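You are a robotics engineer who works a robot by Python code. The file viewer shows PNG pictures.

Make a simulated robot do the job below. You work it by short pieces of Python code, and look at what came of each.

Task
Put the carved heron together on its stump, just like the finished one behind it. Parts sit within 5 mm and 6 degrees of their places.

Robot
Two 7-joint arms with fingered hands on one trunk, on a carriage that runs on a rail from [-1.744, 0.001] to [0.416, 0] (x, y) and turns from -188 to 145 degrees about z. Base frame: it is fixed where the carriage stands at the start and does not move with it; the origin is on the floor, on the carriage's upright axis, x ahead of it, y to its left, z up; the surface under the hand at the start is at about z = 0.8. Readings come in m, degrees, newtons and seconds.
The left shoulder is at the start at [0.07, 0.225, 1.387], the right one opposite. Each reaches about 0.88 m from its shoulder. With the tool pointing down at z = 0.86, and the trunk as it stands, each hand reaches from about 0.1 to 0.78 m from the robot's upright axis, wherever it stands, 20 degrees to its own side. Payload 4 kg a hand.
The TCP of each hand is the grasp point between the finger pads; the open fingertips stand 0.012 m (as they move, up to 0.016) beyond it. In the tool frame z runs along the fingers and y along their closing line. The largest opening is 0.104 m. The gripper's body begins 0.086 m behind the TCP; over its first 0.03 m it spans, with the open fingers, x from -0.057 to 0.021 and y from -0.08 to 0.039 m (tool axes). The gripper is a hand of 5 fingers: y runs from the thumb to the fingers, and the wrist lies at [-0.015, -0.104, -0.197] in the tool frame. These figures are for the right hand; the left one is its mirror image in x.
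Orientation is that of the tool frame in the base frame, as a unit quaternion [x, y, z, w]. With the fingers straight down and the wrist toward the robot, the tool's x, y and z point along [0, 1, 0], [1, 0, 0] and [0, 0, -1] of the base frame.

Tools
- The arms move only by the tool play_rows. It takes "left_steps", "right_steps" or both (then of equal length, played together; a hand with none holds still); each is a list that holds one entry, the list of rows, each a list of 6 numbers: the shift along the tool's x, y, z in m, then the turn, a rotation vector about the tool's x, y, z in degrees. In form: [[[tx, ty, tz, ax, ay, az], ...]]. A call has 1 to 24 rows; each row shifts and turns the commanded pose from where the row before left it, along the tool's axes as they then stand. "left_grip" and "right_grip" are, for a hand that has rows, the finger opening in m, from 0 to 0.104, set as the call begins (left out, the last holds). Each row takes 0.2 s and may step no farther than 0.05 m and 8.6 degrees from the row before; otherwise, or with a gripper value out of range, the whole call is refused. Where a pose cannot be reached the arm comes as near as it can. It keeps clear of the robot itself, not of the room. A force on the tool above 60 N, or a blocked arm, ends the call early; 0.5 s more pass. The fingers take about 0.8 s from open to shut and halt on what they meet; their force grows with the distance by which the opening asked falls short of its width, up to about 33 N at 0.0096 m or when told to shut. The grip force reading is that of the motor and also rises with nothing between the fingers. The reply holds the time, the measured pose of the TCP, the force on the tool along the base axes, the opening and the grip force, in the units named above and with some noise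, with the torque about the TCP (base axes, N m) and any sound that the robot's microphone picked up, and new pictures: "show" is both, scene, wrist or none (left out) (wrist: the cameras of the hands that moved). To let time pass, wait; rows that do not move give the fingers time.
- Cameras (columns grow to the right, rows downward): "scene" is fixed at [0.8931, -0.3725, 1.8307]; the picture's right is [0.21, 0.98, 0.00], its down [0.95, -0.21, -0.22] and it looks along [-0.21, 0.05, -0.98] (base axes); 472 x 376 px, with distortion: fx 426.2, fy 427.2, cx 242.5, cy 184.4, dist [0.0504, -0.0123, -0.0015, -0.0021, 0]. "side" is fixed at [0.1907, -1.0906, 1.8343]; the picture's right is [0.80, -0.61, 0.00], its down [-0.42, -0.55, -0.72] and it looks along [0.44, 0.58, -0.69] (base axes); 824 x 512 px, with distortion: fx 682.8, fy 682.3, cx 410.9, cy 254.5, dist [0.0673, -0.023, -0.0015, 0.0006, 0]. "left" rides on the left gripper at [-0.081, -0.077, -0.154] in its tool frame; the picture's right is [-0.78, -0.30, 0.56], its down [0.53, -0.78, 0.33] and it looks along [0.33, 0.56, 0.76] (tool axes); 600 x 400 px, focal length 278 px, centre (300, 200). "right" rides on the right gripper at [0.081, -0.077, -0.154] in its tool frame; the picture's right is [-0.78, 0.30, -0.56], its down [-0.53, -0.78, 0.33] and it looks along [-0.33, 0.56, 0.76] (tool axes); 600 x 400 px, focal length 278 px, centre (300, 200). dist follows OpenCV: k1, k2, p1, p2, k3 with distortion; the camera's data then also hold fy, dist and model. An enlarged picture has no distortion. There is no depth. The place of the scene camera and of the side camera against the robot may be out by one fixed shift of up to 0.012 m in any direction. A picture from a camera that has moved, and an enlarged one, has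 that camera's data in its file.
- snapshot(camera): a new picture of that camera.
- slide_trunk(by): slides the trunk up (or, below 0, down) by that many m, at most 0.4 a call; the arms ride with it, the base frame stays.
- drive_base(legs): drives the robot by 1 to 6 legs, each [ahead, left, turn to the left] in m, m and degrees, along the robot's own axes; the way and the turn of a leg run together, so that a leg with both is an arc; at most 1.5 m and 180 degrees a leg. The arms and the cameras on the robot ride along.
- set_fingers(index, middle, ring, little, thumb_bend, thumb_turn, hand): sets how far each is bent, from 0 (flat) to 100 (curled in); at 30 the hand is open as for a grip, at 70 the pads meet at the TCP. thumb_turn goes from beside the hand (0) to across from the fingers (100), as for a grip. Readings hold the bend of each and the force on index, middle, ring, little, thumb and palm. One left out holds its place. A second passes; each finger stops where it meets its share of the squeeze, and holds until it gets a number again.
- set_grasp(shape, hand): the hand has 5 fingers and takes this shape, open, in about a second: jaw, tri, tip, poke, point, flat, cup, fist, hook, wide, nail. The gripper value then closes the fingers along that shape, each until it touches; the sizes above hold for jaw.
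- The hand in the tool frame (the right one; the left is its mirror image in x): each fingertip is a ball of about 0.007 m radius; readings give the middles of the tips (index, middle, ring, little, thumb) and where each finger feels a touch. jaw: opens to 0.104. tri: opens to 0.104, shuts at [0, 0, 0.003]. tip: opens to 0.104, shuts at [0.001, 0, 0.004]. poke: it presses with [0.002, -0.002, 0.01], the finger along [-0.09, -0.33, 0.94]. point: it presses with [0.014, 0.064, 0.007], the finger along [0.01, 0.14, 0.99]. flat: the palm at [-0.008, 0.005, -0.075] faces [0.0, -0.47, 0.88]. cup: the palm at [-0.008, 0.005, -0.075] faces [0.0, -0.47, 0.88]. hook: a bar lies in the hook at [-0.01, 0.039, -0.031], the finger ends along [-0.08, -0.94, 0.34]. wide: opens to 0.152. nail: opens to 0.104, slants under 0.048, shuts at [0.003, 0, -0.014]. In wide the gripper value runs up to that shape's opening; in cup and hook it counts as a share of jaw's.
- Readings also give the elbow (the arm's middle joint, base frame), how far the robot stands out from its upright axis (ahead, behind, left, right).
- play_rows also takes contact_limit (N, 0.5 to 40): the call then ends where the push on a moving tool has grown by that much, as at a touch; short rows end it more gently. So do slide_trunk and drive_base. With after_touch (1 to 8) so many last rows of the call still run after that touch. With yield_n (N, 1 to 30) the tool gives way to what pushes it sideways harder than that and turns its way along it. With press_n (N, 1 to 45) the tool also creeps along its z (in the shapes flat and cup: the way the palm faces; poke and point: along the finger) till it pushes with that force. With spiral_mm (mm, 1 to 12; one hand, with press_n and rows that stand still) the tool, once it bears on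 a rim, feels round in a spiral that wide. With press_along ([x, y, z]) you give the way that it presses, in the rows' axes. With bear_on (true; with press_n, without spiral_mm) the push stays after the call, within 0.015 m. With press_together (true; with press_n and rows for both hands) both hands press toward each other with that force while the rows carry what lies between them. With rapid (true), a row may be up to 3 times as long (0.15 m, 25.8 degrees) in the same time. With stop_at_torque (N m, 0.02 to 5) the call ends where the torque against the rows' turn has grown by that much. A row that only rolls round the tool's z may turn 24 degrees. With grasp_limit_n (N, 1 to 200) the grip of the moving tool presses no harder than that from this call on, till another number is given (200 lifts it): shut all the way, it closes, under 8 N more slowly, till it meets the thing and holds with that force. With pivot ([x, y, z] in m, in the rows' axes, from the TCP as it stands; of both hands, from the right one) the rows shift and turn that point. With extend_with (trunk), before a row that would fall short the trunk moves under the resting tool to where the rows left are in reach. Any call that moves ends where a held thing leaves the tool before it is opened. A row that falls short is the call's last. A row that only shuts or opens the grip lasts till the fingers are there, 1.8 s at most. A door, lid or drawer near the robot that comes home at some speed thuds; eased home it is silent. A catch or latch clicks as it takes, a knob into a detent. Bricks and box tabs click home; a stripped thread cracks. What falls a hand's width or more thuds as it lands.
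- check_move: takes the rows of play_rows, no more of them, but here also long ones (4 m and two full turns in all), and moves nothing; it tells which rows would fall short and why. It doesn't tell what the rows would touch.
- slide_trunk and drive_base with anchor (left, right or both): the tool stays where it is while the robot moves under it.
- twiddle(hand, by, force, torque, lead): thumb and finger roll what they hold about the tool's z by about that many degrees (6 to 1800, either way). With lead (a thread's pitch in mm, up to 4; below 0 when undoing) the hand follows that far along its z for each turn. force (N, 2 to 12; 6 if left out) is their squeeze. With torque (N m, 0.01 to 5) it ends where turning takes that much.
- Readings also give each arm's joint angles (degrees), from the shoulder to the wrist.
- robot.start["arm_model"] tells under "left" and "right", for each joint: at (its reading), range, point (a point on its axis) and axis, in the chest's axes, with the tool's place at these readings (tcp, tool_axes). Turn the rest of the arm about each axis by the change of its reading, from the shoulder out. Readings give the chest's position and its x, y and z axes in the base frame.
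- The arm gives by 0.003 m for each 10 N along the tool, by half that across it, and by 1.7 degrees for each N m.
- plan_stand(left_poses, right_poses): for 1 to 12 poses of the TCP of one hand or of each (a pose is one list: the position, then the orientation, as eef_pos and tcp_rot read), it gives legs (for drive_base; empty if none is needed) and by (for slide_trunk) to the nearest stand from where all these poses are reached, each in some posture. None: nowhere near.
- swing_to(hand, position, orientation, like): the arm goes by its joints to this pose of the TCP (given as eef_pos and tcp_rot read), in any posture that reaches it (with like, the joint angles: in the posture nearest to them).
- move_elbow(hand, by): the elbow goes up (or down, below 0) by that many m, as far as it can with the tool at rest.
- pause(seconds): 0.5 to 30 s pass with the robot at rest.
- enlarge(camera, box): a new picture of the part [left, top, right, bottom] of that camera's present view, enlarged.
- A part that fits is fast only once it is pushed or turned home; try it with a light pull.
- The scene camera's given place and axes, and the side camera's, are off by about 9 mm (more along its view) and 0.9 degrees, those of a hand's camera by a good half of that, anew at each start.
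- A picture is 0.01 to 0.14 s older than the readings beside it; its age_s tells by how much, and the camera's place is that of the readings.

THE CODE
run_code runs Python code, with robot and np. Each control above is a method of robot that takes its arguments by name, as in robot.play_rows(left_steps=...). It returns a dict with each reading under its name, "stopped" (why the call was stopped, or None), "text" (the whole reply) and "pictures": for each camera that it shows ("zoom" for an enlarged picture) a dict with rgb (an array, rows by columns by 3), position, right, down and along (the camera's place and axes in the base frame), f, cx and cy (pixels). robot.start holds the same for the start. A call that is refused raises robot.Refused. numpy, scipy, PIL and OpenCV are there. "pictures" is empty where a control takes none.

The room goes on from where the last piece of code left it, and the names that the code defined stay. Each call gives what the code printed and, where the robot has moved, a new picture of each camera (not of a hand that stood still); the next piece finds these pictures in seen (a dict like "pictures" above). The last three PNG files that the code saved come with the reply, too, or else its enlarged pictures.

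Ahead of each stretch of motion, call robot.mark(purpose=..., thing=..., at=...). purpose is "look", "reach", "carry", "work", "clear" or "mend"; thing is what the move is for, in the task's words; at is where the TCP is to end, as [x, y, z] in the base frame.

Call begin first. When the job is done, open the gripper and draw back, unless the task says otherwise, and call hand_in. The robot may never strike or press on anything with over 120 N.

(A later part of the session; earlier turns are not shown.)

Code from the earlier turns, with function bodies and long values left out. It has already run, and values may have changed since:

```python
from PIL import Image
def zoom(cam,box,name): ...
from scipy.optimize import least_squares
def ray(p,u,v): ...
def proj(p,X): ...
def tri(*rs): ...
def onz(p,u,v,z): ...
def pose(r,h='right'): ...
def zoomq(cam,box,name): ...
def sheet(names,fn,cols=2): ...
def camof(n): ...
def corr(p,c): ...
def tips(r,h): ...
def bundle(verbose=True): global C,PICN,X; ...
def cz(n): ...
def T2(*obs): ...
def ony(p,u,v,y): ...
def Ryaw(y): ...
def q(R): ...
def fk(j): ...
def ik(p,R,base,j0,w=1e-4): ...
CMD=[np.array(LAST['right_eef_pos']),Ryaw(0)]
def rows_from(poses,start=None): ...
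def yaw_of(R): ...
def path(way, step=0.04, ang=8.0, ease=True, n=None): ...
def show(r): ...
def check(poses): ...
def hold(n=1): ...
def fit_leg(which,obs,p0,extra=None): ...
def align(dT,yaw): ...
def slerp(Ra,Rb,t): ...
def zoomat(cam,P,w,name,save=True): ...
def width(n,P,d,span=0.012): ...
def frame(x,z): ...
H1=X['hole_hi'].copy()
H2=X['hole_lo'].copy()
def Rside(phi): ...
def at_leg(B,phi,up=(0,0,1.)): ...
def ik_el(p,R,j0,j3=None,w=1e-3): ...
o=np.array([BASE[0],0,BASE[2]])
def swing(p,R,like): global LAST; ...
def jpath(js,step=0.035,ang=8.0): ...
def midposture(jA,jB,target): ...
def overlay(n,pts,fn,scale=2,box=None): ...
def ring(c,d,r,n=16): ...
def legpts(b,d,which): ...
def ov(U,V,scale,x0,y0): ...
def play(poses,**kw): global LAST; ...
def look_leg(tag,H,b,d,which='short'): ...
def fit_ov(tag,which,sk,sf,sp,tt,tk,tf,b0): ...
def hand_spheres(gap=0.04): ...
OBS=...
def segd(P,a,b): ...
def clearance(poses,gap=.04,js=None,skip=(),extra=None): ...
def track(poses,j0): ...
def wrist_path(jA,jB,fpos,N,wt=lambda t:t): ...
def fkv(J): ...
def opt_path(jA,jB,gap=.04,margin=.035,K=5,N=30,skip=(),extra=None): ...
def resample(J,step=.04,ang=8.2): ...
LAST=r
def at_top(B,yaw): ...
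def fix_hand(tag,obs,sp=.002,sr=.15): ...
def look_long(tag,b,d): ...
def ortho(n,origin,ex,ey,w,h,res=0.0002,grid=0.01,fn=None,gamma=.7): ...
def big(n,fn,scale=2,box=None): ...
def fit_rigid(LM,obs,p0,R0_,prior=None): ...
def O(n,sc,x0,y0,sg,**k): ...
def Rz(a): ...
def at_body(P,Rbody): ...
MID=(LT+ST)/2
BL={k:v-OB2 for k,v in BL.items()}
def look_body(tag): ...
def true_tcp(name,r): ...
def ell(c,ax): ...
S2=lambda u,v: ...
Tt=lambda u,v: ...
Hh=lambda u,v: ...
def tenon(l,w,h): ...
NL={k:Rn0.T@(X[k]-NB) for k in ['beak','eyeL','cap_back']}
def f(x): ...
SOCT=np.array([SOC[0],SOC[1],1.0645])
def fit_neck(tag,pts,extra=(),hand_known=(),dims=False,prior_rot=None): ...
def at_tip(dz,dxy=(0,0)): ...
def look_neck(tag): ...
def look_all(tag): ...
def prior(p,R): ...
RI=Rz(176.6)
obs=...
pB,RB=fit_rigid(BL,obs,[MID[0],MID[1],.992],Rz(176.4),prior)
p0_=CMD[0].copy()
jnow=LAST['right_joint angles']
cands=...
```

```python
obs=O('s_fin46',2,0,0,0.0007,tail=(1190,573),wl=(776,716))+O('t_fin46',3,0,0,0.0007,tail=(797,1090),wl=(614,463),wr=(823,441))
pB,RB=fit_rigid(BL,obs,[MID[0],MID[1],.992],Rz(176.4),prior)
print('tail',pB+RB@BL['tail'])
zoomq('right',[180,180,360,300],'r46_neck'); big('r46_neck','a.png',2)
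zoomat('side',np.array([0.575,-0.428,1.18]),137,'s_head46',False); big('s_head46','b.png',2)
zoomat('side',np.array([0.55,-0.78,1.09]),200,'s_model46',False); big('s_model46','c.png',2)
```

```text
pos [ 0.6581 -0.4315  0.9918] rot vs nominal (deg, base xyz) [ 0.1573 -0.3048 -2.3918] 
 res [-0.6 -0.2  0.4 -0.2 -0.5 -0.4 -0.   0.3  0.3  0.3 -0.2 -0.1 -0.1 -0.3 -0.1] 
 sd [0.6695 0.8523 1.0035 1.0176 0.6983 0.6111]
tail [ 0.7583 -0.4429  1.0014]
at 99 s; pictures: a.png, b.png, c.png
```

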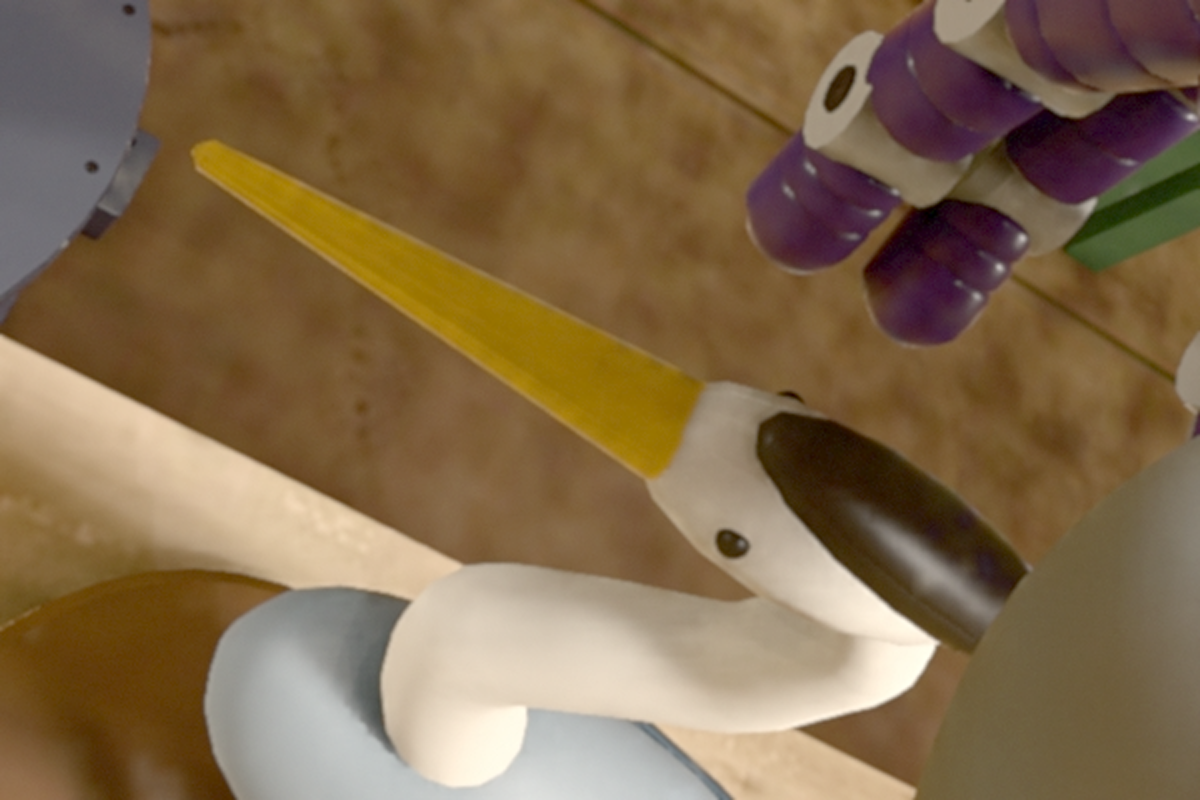

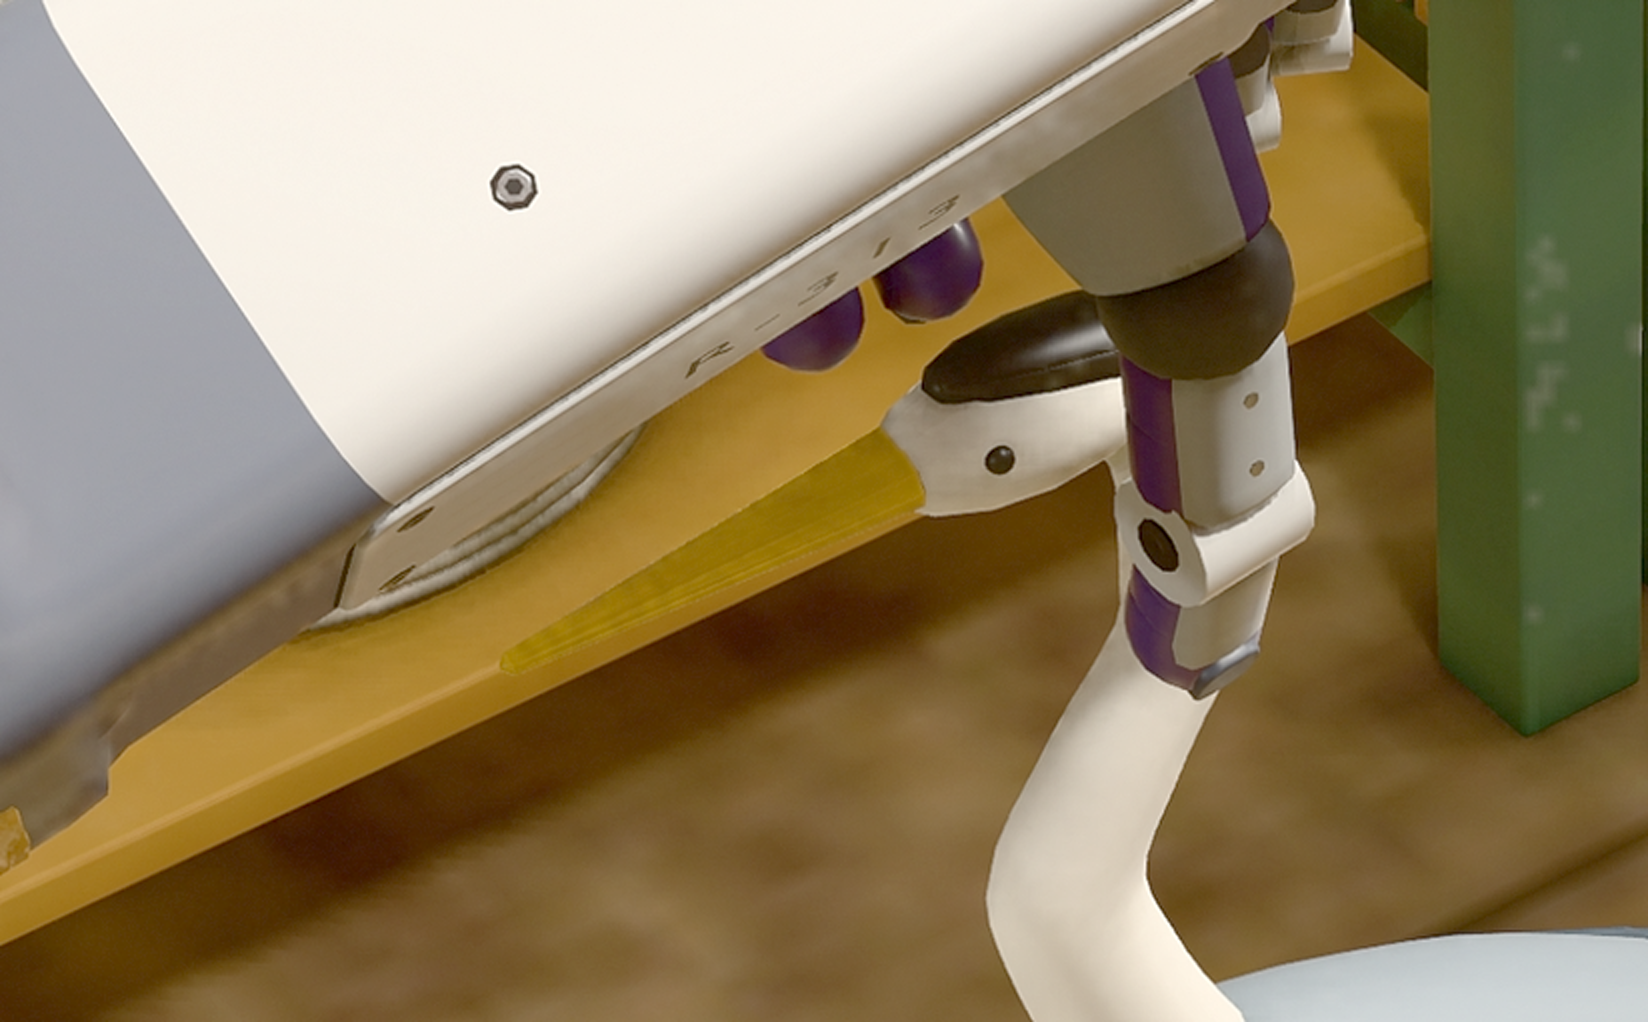

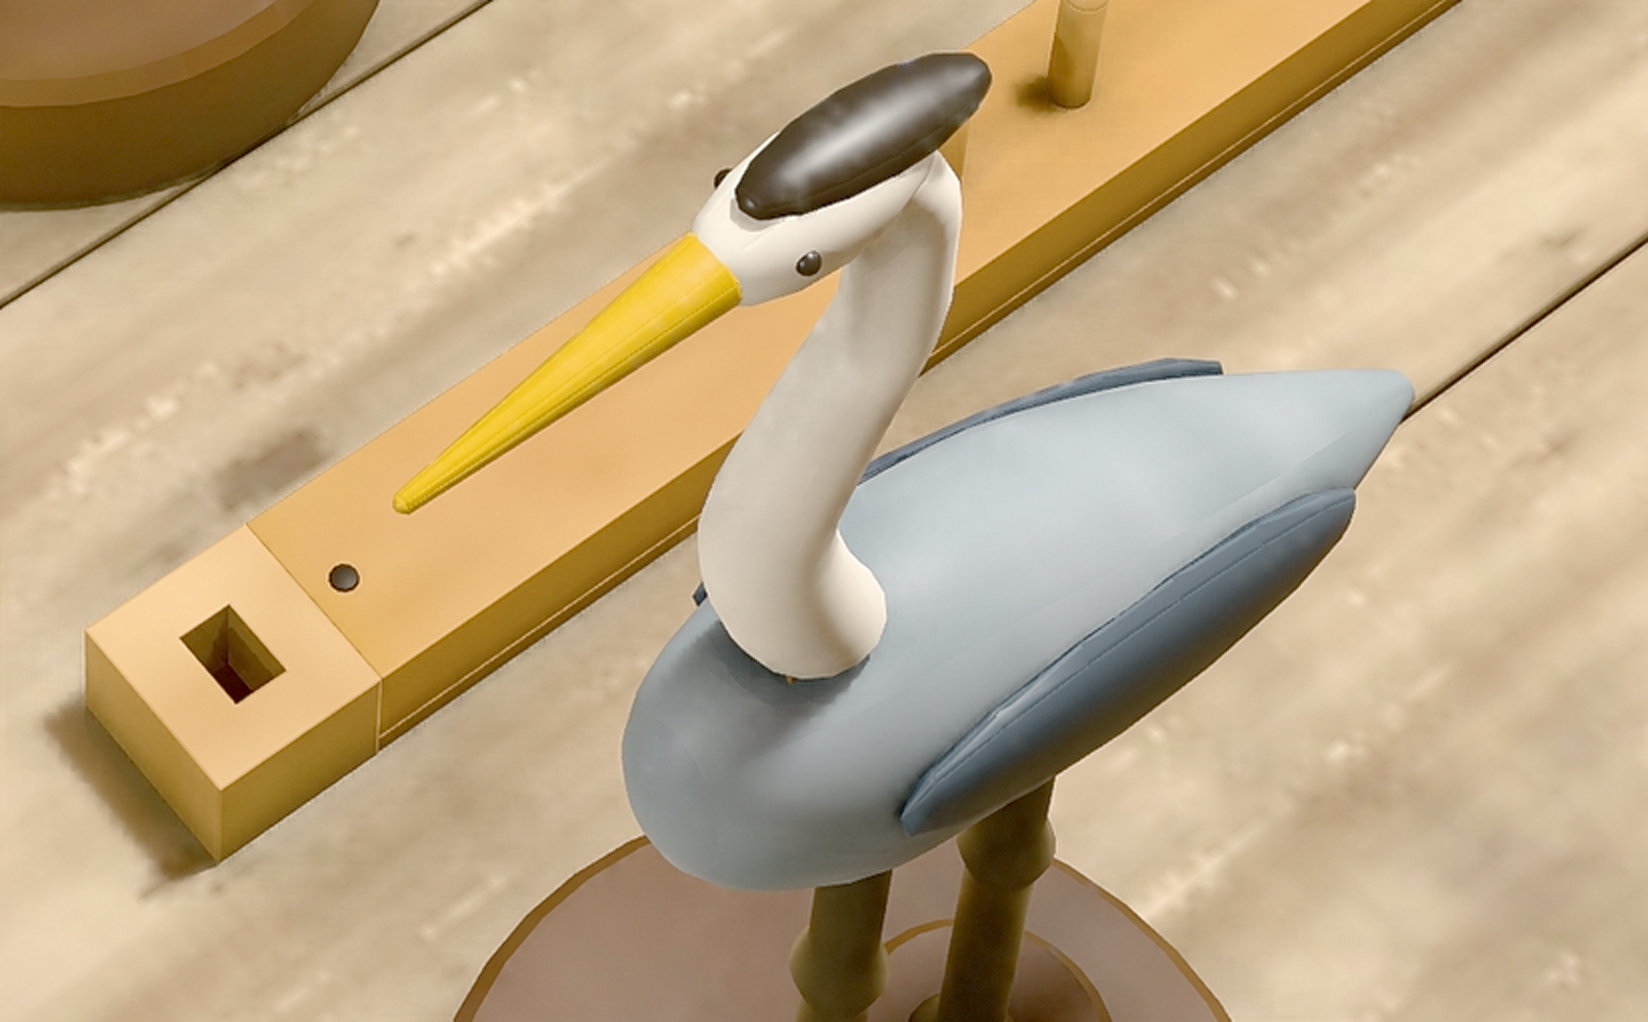

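```python
bk=T2(('r46_neck',*ov(195,154,2,0,0)),('s_head46',*ov(501,666,2,0,0)))
ey=T2(('r46_neck',*ov(732,543,2,0,0)),('s_head46',*ov(999,459,2,0,0)))
print(bk,ey)
for k_ in ('beak','eyeL'): print(k_,SOCT+RI@NL[k_])
obsN2=O('r46_neck',2,0,0,.0006,beak=(195,154),eyeL=(732,543))+O('s_head46',2,0,0,.0006,beak=(501,666),eyeL=(999,459))
soc=pB+RB@np.array([0.0388,0,0.0722]); print('socket now',soc)
pN,RNn=fit_rigid(NL,obsN2,SOCT,RI,lambda p,R:list((p-soc)/np.array([.0008,.0008,.003])))
# model: beak / eye / tail heights with the side camera on the model's mid plane
print(H1,H2,np.degrees(np.arctan2(*(H2-H1)[[1,0]])))
```

```text
(array([ 0.5343, -0.4203,  1.1716]), [0.7, 0.7]) (array([ 0.596 , -0.4352,  1.1828]), [0.3, 0.3])
beak [ 0.5324 -0.4236  1.1743]
eyeL [ 0.5947 -0.4365  1.1865]
socket now [ 0.6191 -0.4277  1.0638]
pos [ 0.6192 -0.4277  1.0606] rot vs nominal (deg, base xyz) [ 0.4665  0.8827 -1.6913] 
 res [-0.8 -1.3 -0.2 -0.   0.9  0.2  0.7 -0.5  0.1  0.  -1.1] 
 sd [0.7835 0.7994 1.2073 0.5759 0.4521 0.6442]
[ 0.6766 -0.4323  0.8661] [ 0.6387 -0.4303  0.8414] 177.01894236288126
at 99 s; pictures: none, as the robot has not moved
```

```python
p0_=CMD[0].copy()
way=[(p0_+[0,0,.048],CMD[1]),(p0_+[0.06,0.05,.078],Ryaw(75)),(np.array([0.78,-0.24,1.25]),Ryaw(45))]
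ps=path(way); check(ps)
robot.mark(purpose='clear',thing='the finished heron',at=[0.78,-0.24,1.25])
r=play(ps,right_grip=0.104)
look_all('47')
```

```text
9 rows: every row is in reach
right fingertips at the last pose, as now bent (base frame): [[0.8, -0.207, 1.245], [0.812, -0.219, 1.245], [0.792, -0.261, 1.305], [0.799, -0.27, 1.311], [0.753, -0.266, 1.246]]
t 101.4 stop None | pos [ 0.7789 -0.2395  1.2497] yaw 45.2 z-axis [ 0.0034  0.0029 -1.    ] | F [0.1, -1.0, -0.1] T [-0.02, 0.03, 0.04]
   gap 0.0988 ff [0.0, 0.0, 0.1, 0.0, 0.0, 0.0] j [-46.3, 97.8, 44.8, 135.8, 87.5, -48.0, 8.1] elbow [0.4999, -0.5599, 1.4742]
    ["right joints allow a turn about the tool's z of: [20.0, -200.0]"]
at 101 s; pictures: scene, right, side, a.png, b.png, c.png
```

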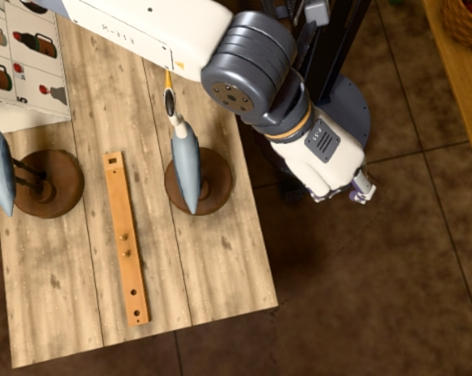

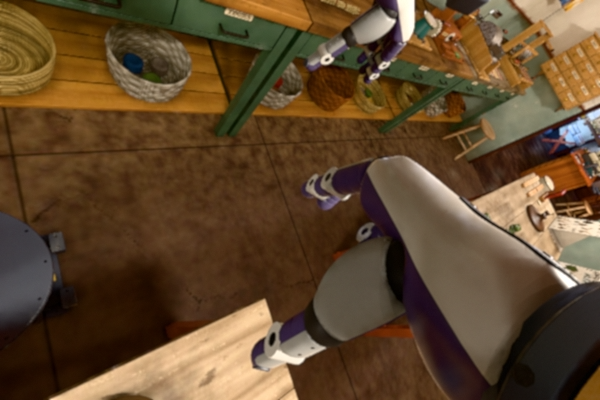

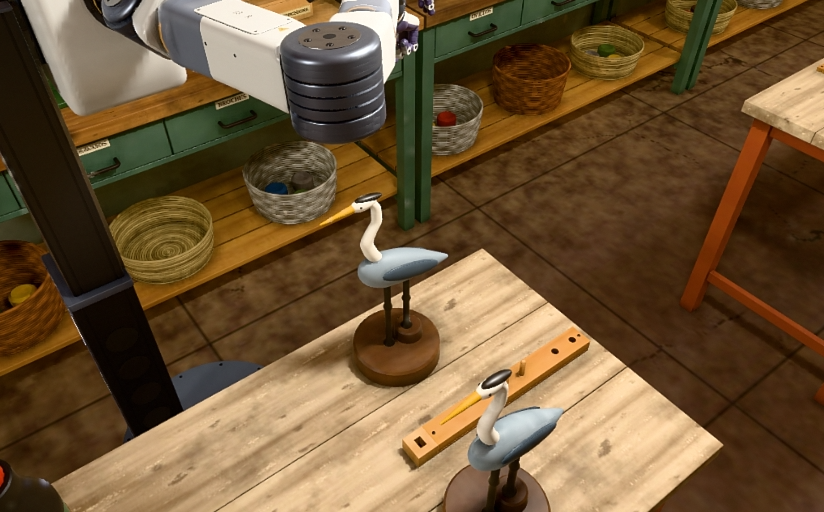

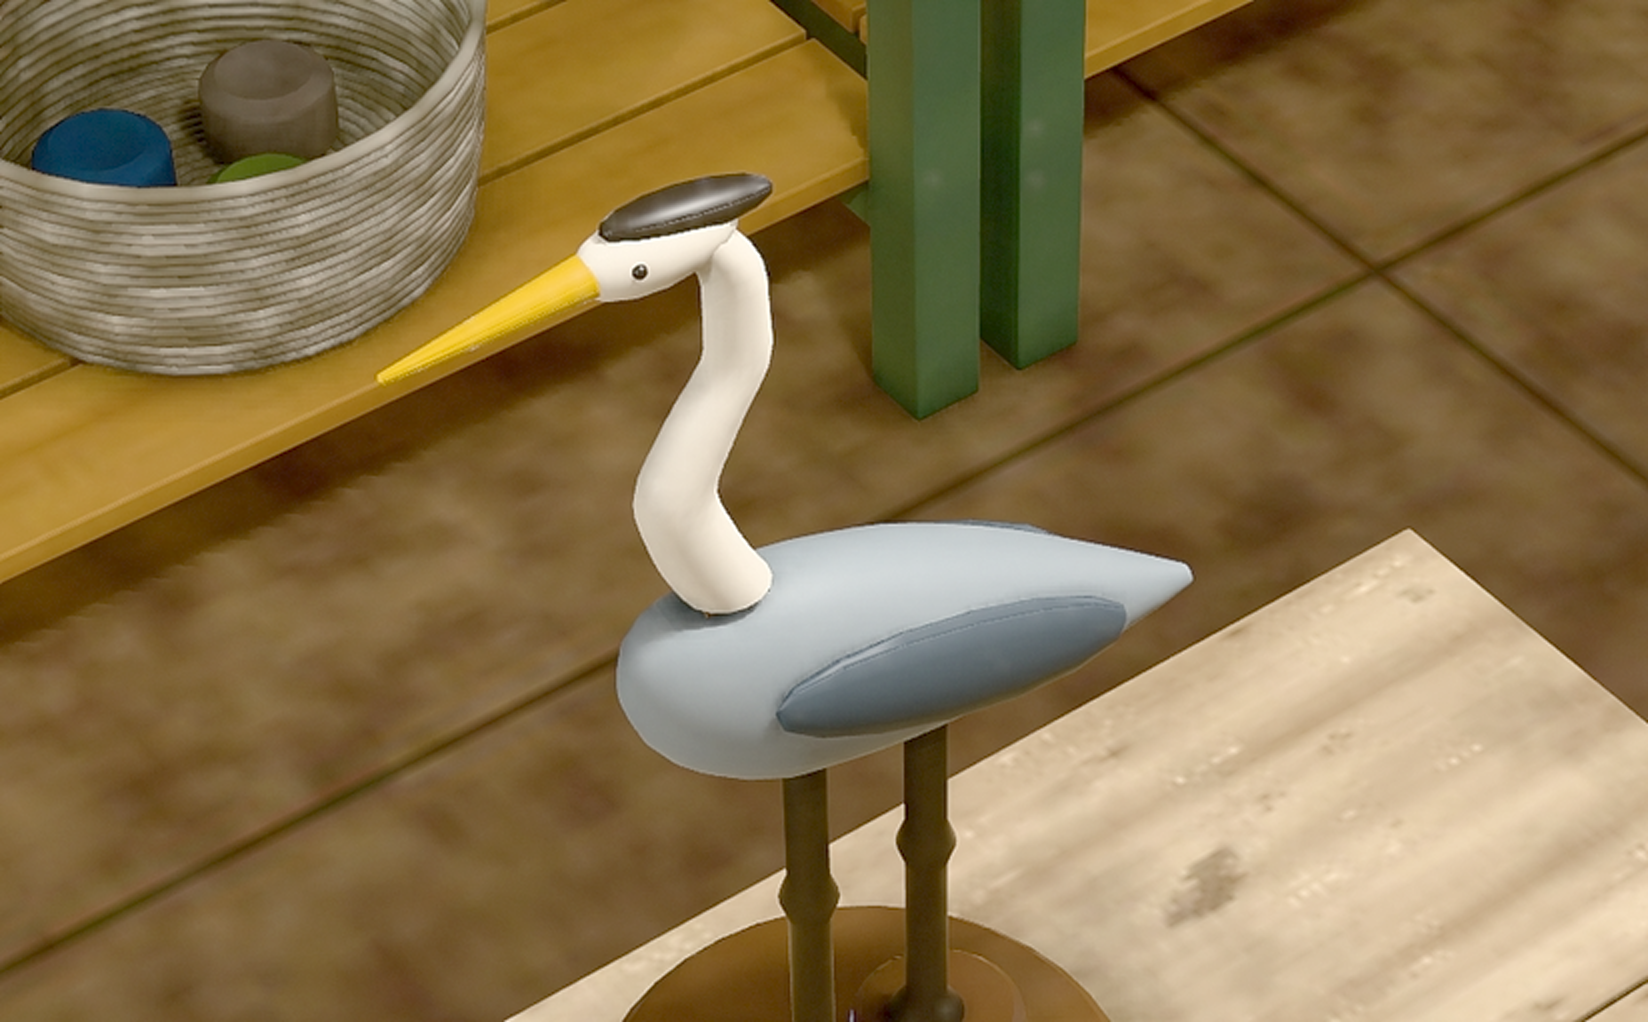

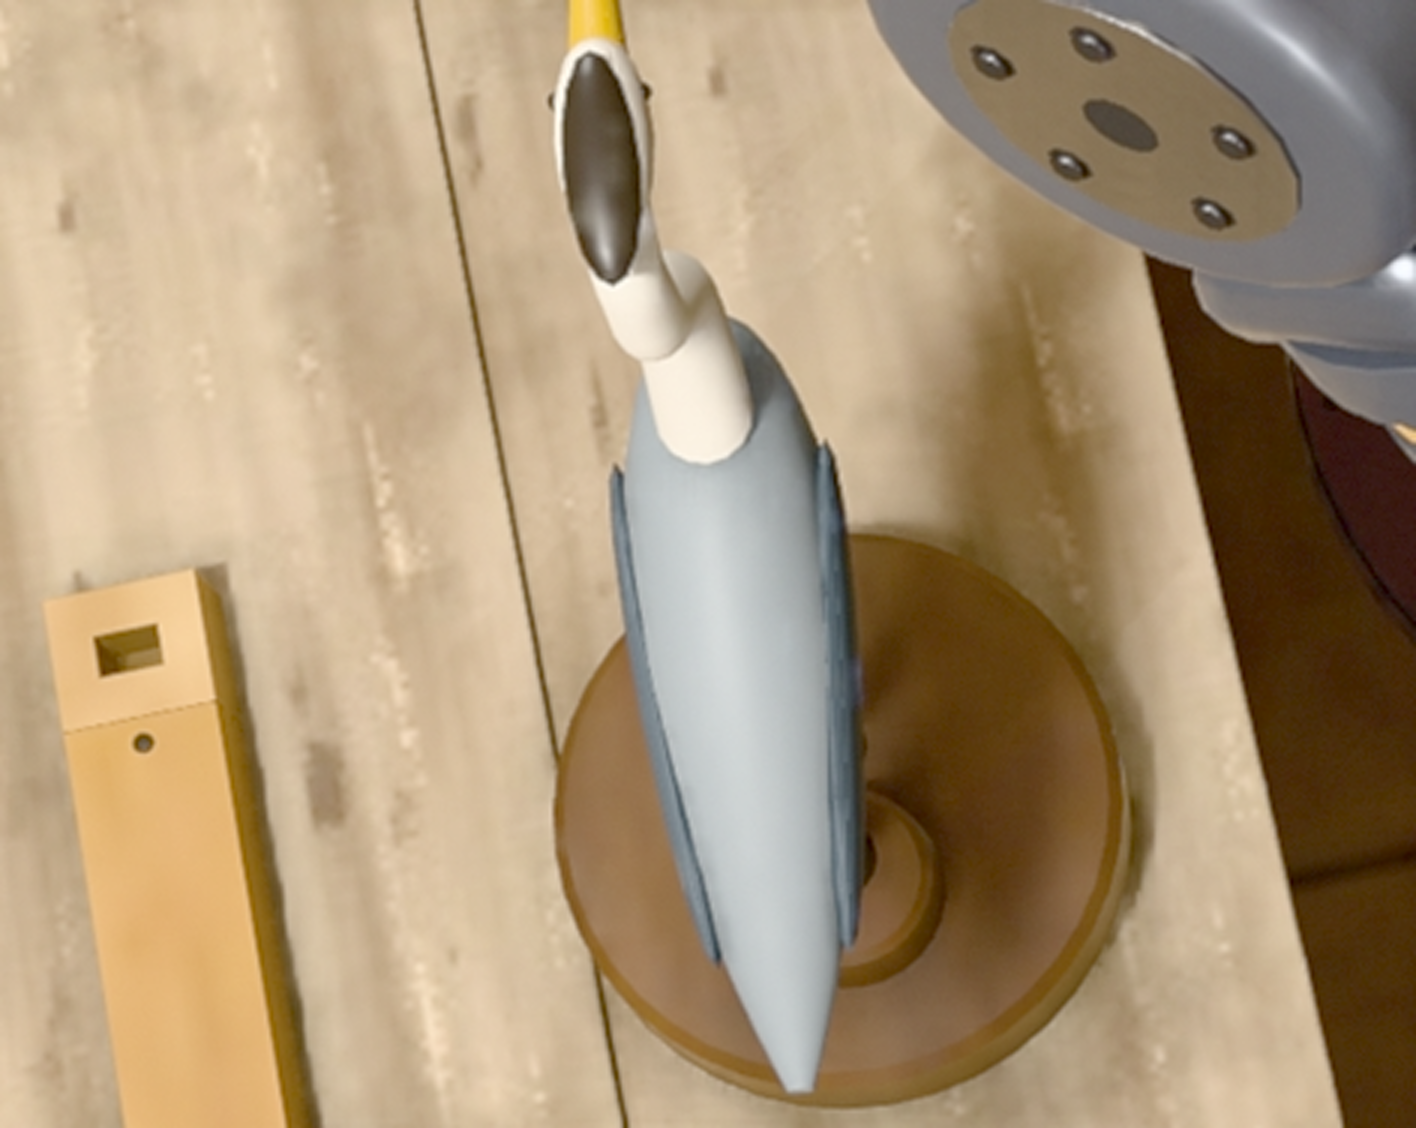

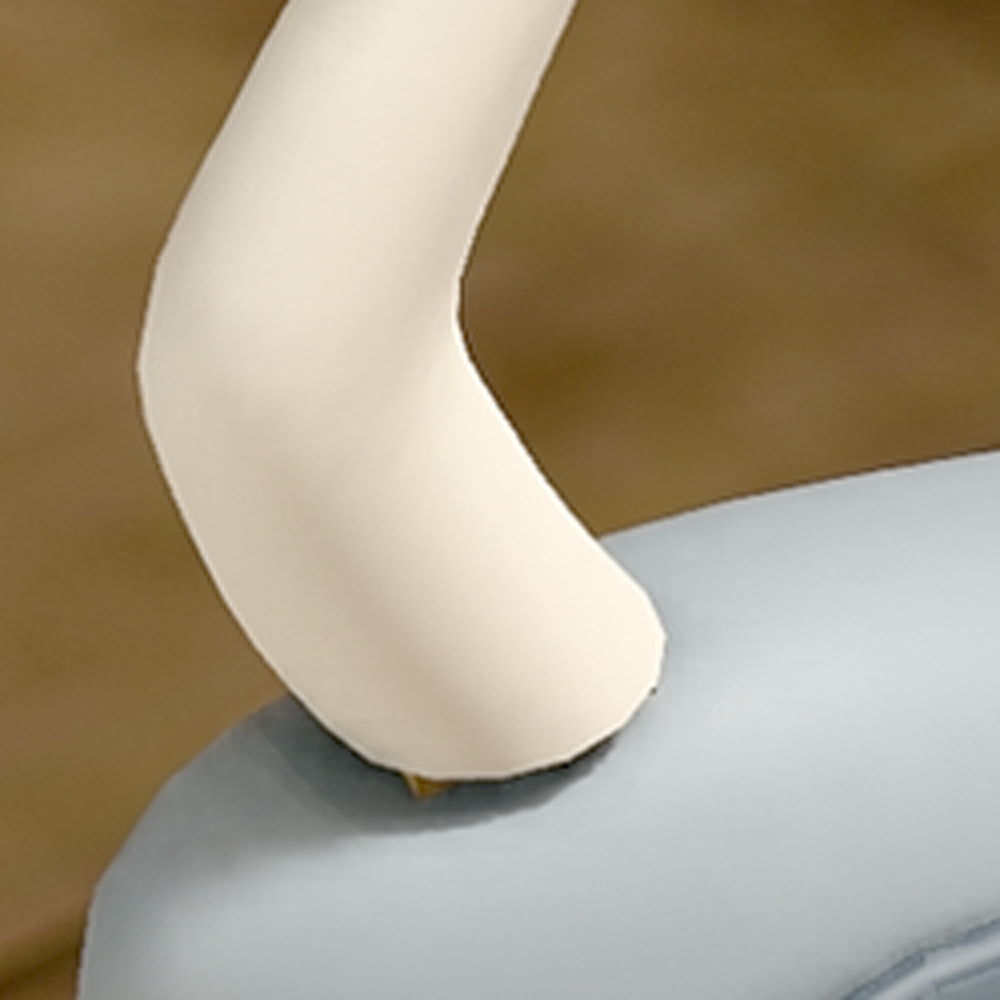

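```python
obs=O('s_fin47',2,0,0,0.0007,tail=(1190,572),wl=(776,715))+O('t_fin47',3,0,0,0.0007,tail=(799,1090),wl=(616,463),wr=(826,440))
pB,RB=fit_rigid(BL,obs,[MID[0],MID[1],.992],Rz(176.7),prior)
soc=pB+RB@np.array([0.0388,0,0.0722])
obsN2=O('s_fin47',2,0,0,.0006,beak=(377,380),eyeL=(639,271),cap_back=(770,184))+O('t_fin47',3,0,0,.0008,eyeL=(552,101),cap_back=(612,282))
pN,RNn=fit_rigid(NL,obsN2,SOCT,Rz(176.7),lambda p,R:list((p-soc)/np.array([.0008,.0008,.003])))
print('eye',T2(('s_fin47',*ov(639,271,2,0,0)),('t_fin47',*ov(552,101,3,0,0))))
# model: neck relative to body, from one picture
om=O('s_model46',2,0,0,.0006,beak=(399,507),eyeL=(808,264),cap_back=(986,68),wl=(906,832),wr=(695,600),tail=(1412,392))
def fm(x):
    R=Rz(x[3]); out=[]
    for n,k,u,v,sg in om:
        c=cz(n); L=BL[k] if k in BL else NL[k]+np.array([0.0388,0,x[4]]); P=x[:3]+R@L
        out+=list((proj(c,P)-[u,v])/c['f']*((P-c['position'])@c['along'])/sg)
    return np.r_[out,(x[2]-.992)/.001]
s_=least_squares(fm,[.585,-.78,.992,178,.072],x_scale=[.01,.01,.01,1,.01]); print('model',s_.x,s_.fun.round(1))
print('mine: neck origin in body frame',RB.T@(pN-pB))
zoomat('side',np.array([0.658,-0.431,0.90]),200,'s_feet47',False); big('s_feet47','a.png',2)
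zoomat('side',np.array([0.585,-0.78,0.90]),200,'s_mfeet47',False); big('s_mfeet47','b.png',2)
Image.fromarray(np.vstack([robot.start['pictures']['side']['rgb'],robot.snapshot(camera='side')['pictures']['side']['rgb']])).save('c.png')
```

```text
pos [ 0.6582 -0.4312  0.9918] rot vs nominal (deg, base xyz) [ 0.0357 -0.3177 -2.6725] 
 res [-0.7 -0.2  0.2 -0.3 -0.6 -0.3 -0.1  0.3  0.1  0.5 -0.2  0.1 -0.1 -0.3 -0. ] 
 sd [0.6695 0.8524 1.0034 1.0177 0.6985 0.6111]
pos [ 0.6193 -0.4272  1.0608] rot vs nominal (deg, base xyz) [ 0.452   0.8027 -2.5446] 
 res [-0.2 -0.1  0.3 -0.1 -0.3 -0.1 -0.3 -0.2  0.   0.4  0.1 -0.  -1. ] 
 sd [0.7631 0.7971 0.5361 0.4215 0.3608 0.6298]
eye (array([ 0.596 , -0.4342,  1.1828]), [0.1, 0.1])
model [  0.588   -0.7824   0.9915 179.9507   0.0747] [-1.8  2.   0.  -0.  -1.2 -2.1  2.2 -0.7  2.7  0.3  1.   0.1 -0.5]
mine: neck origin in body frame [ 0.0387 -0.      0.0692]
at 101 s; pictures: a.png, b.png, c.png
```

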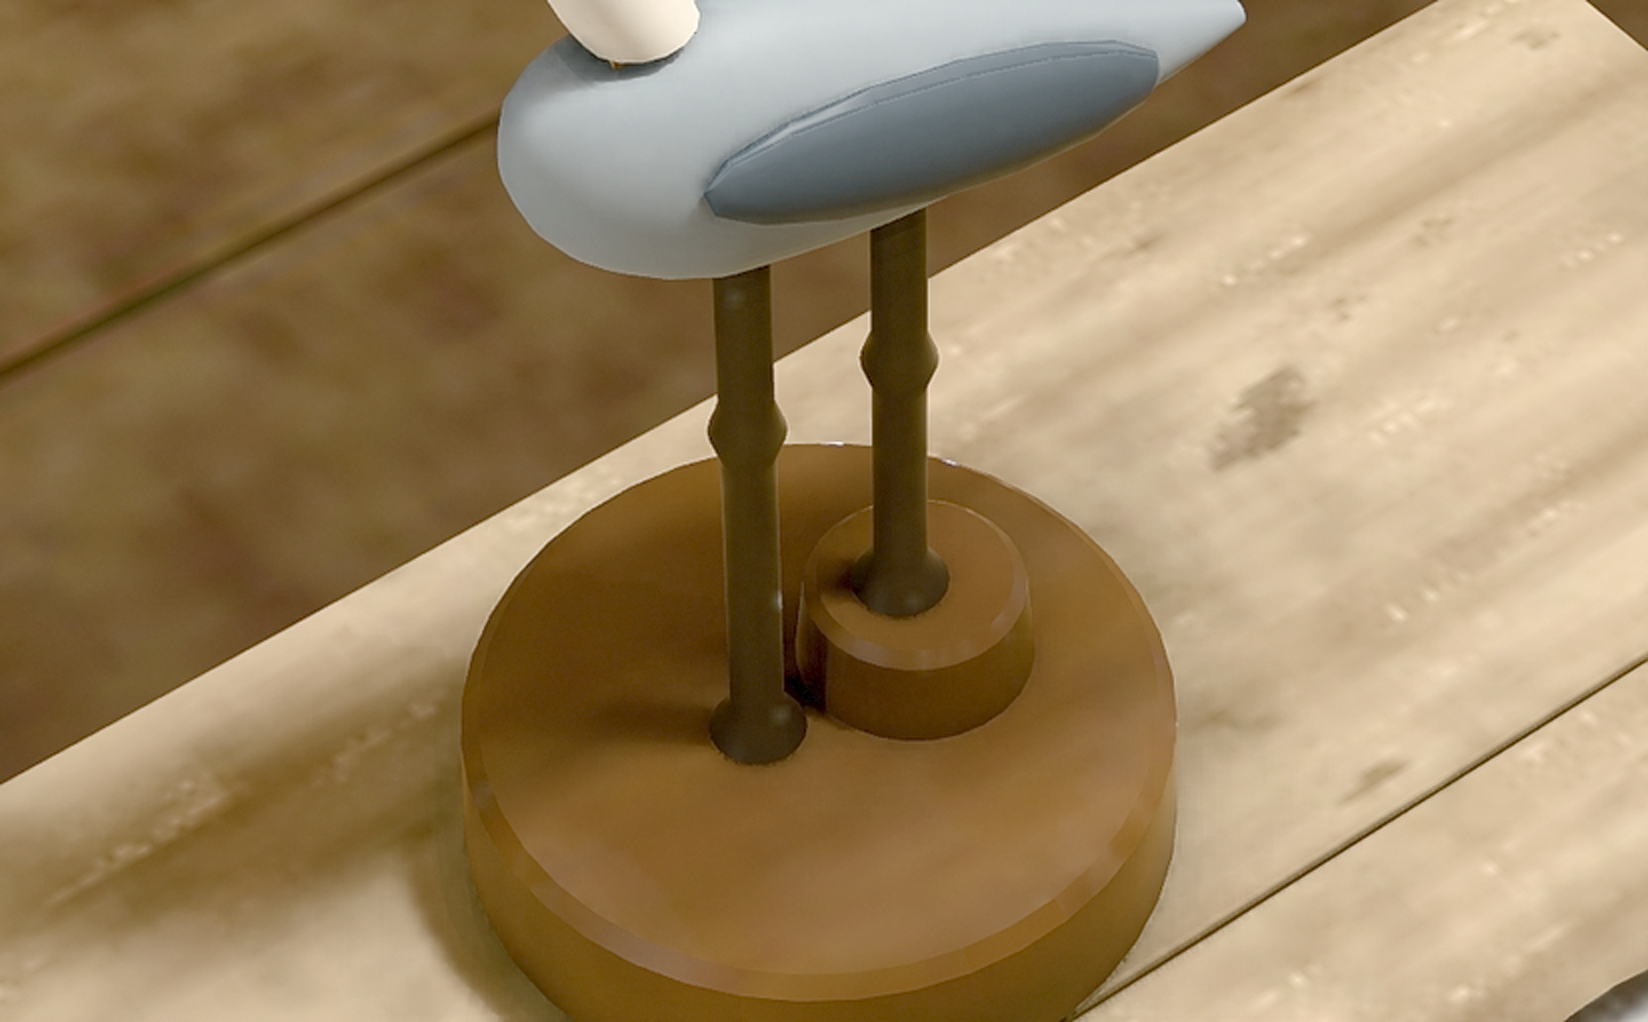

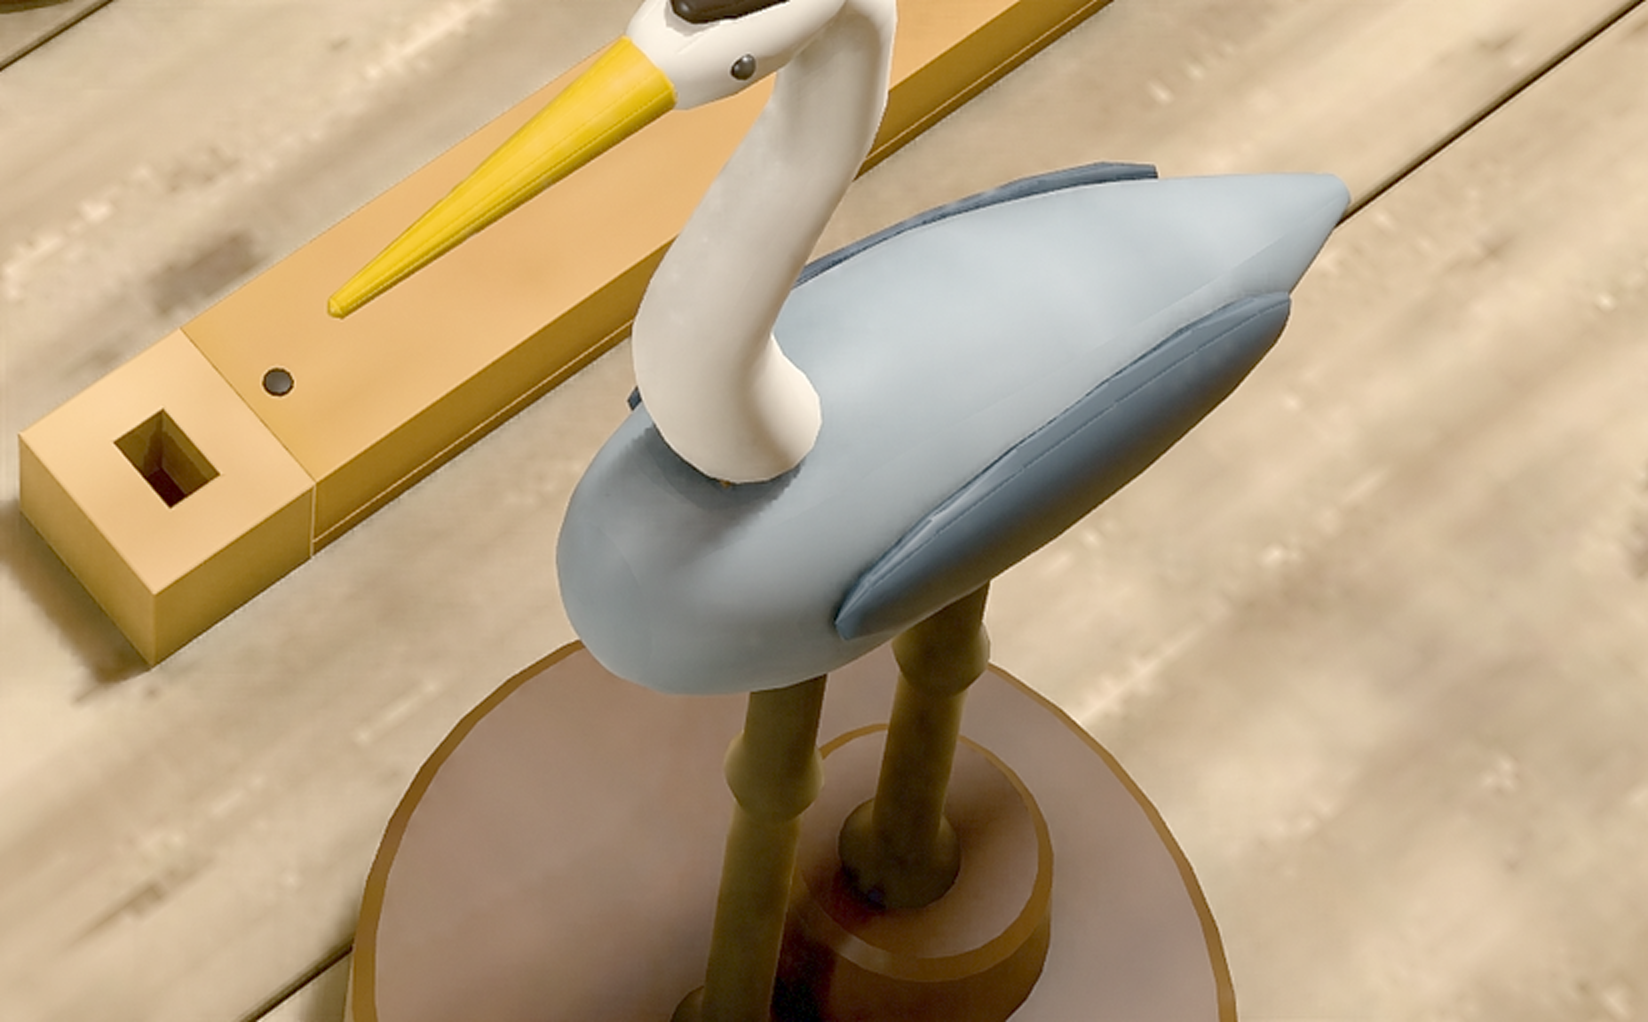

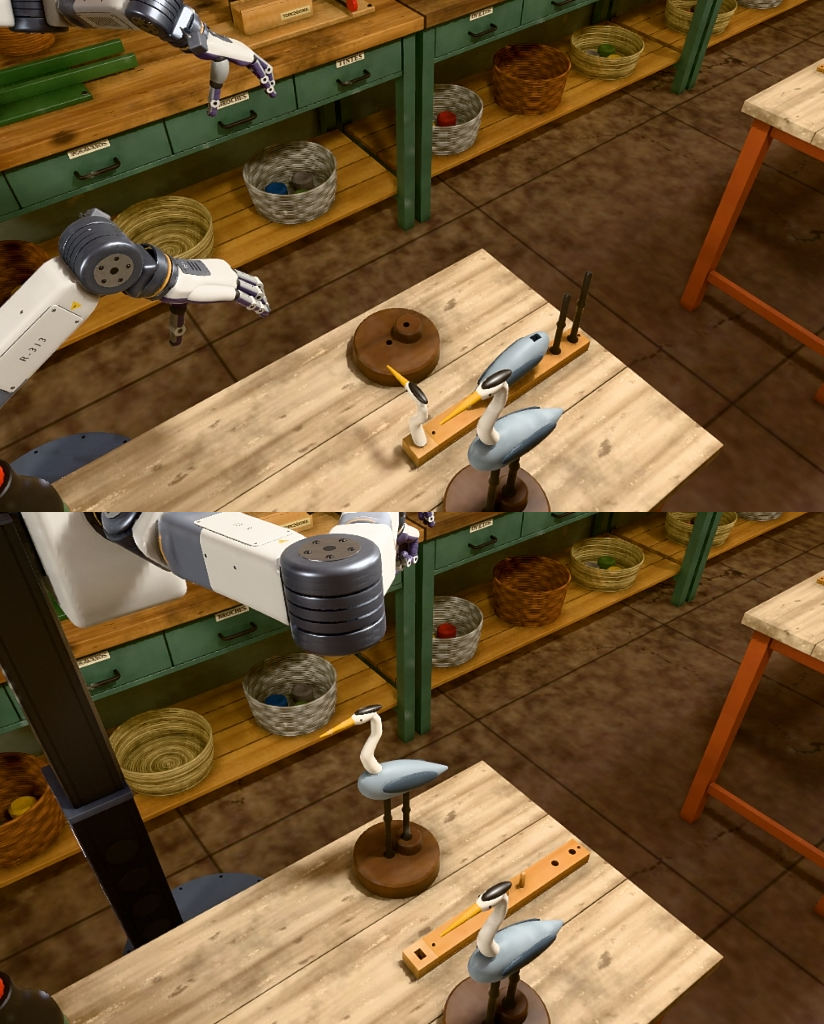

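```python
zoomat('side',np.array([0.552,-0.785,1.055]),137,'s_mj48',False); big('s_mj48','a.png',2)
zoomat('side',np.array([0.625,-0.435,1.055]),137,'s_j48',False); big('s_j48','b.png',2)
zoomat('scene',np.array([0.60,-0.76,1.03]),200,'t_m48',False); big('t_m48','c.png',3)
```

```text
at 101 s; pictures: a.png, b.png, c.png
```

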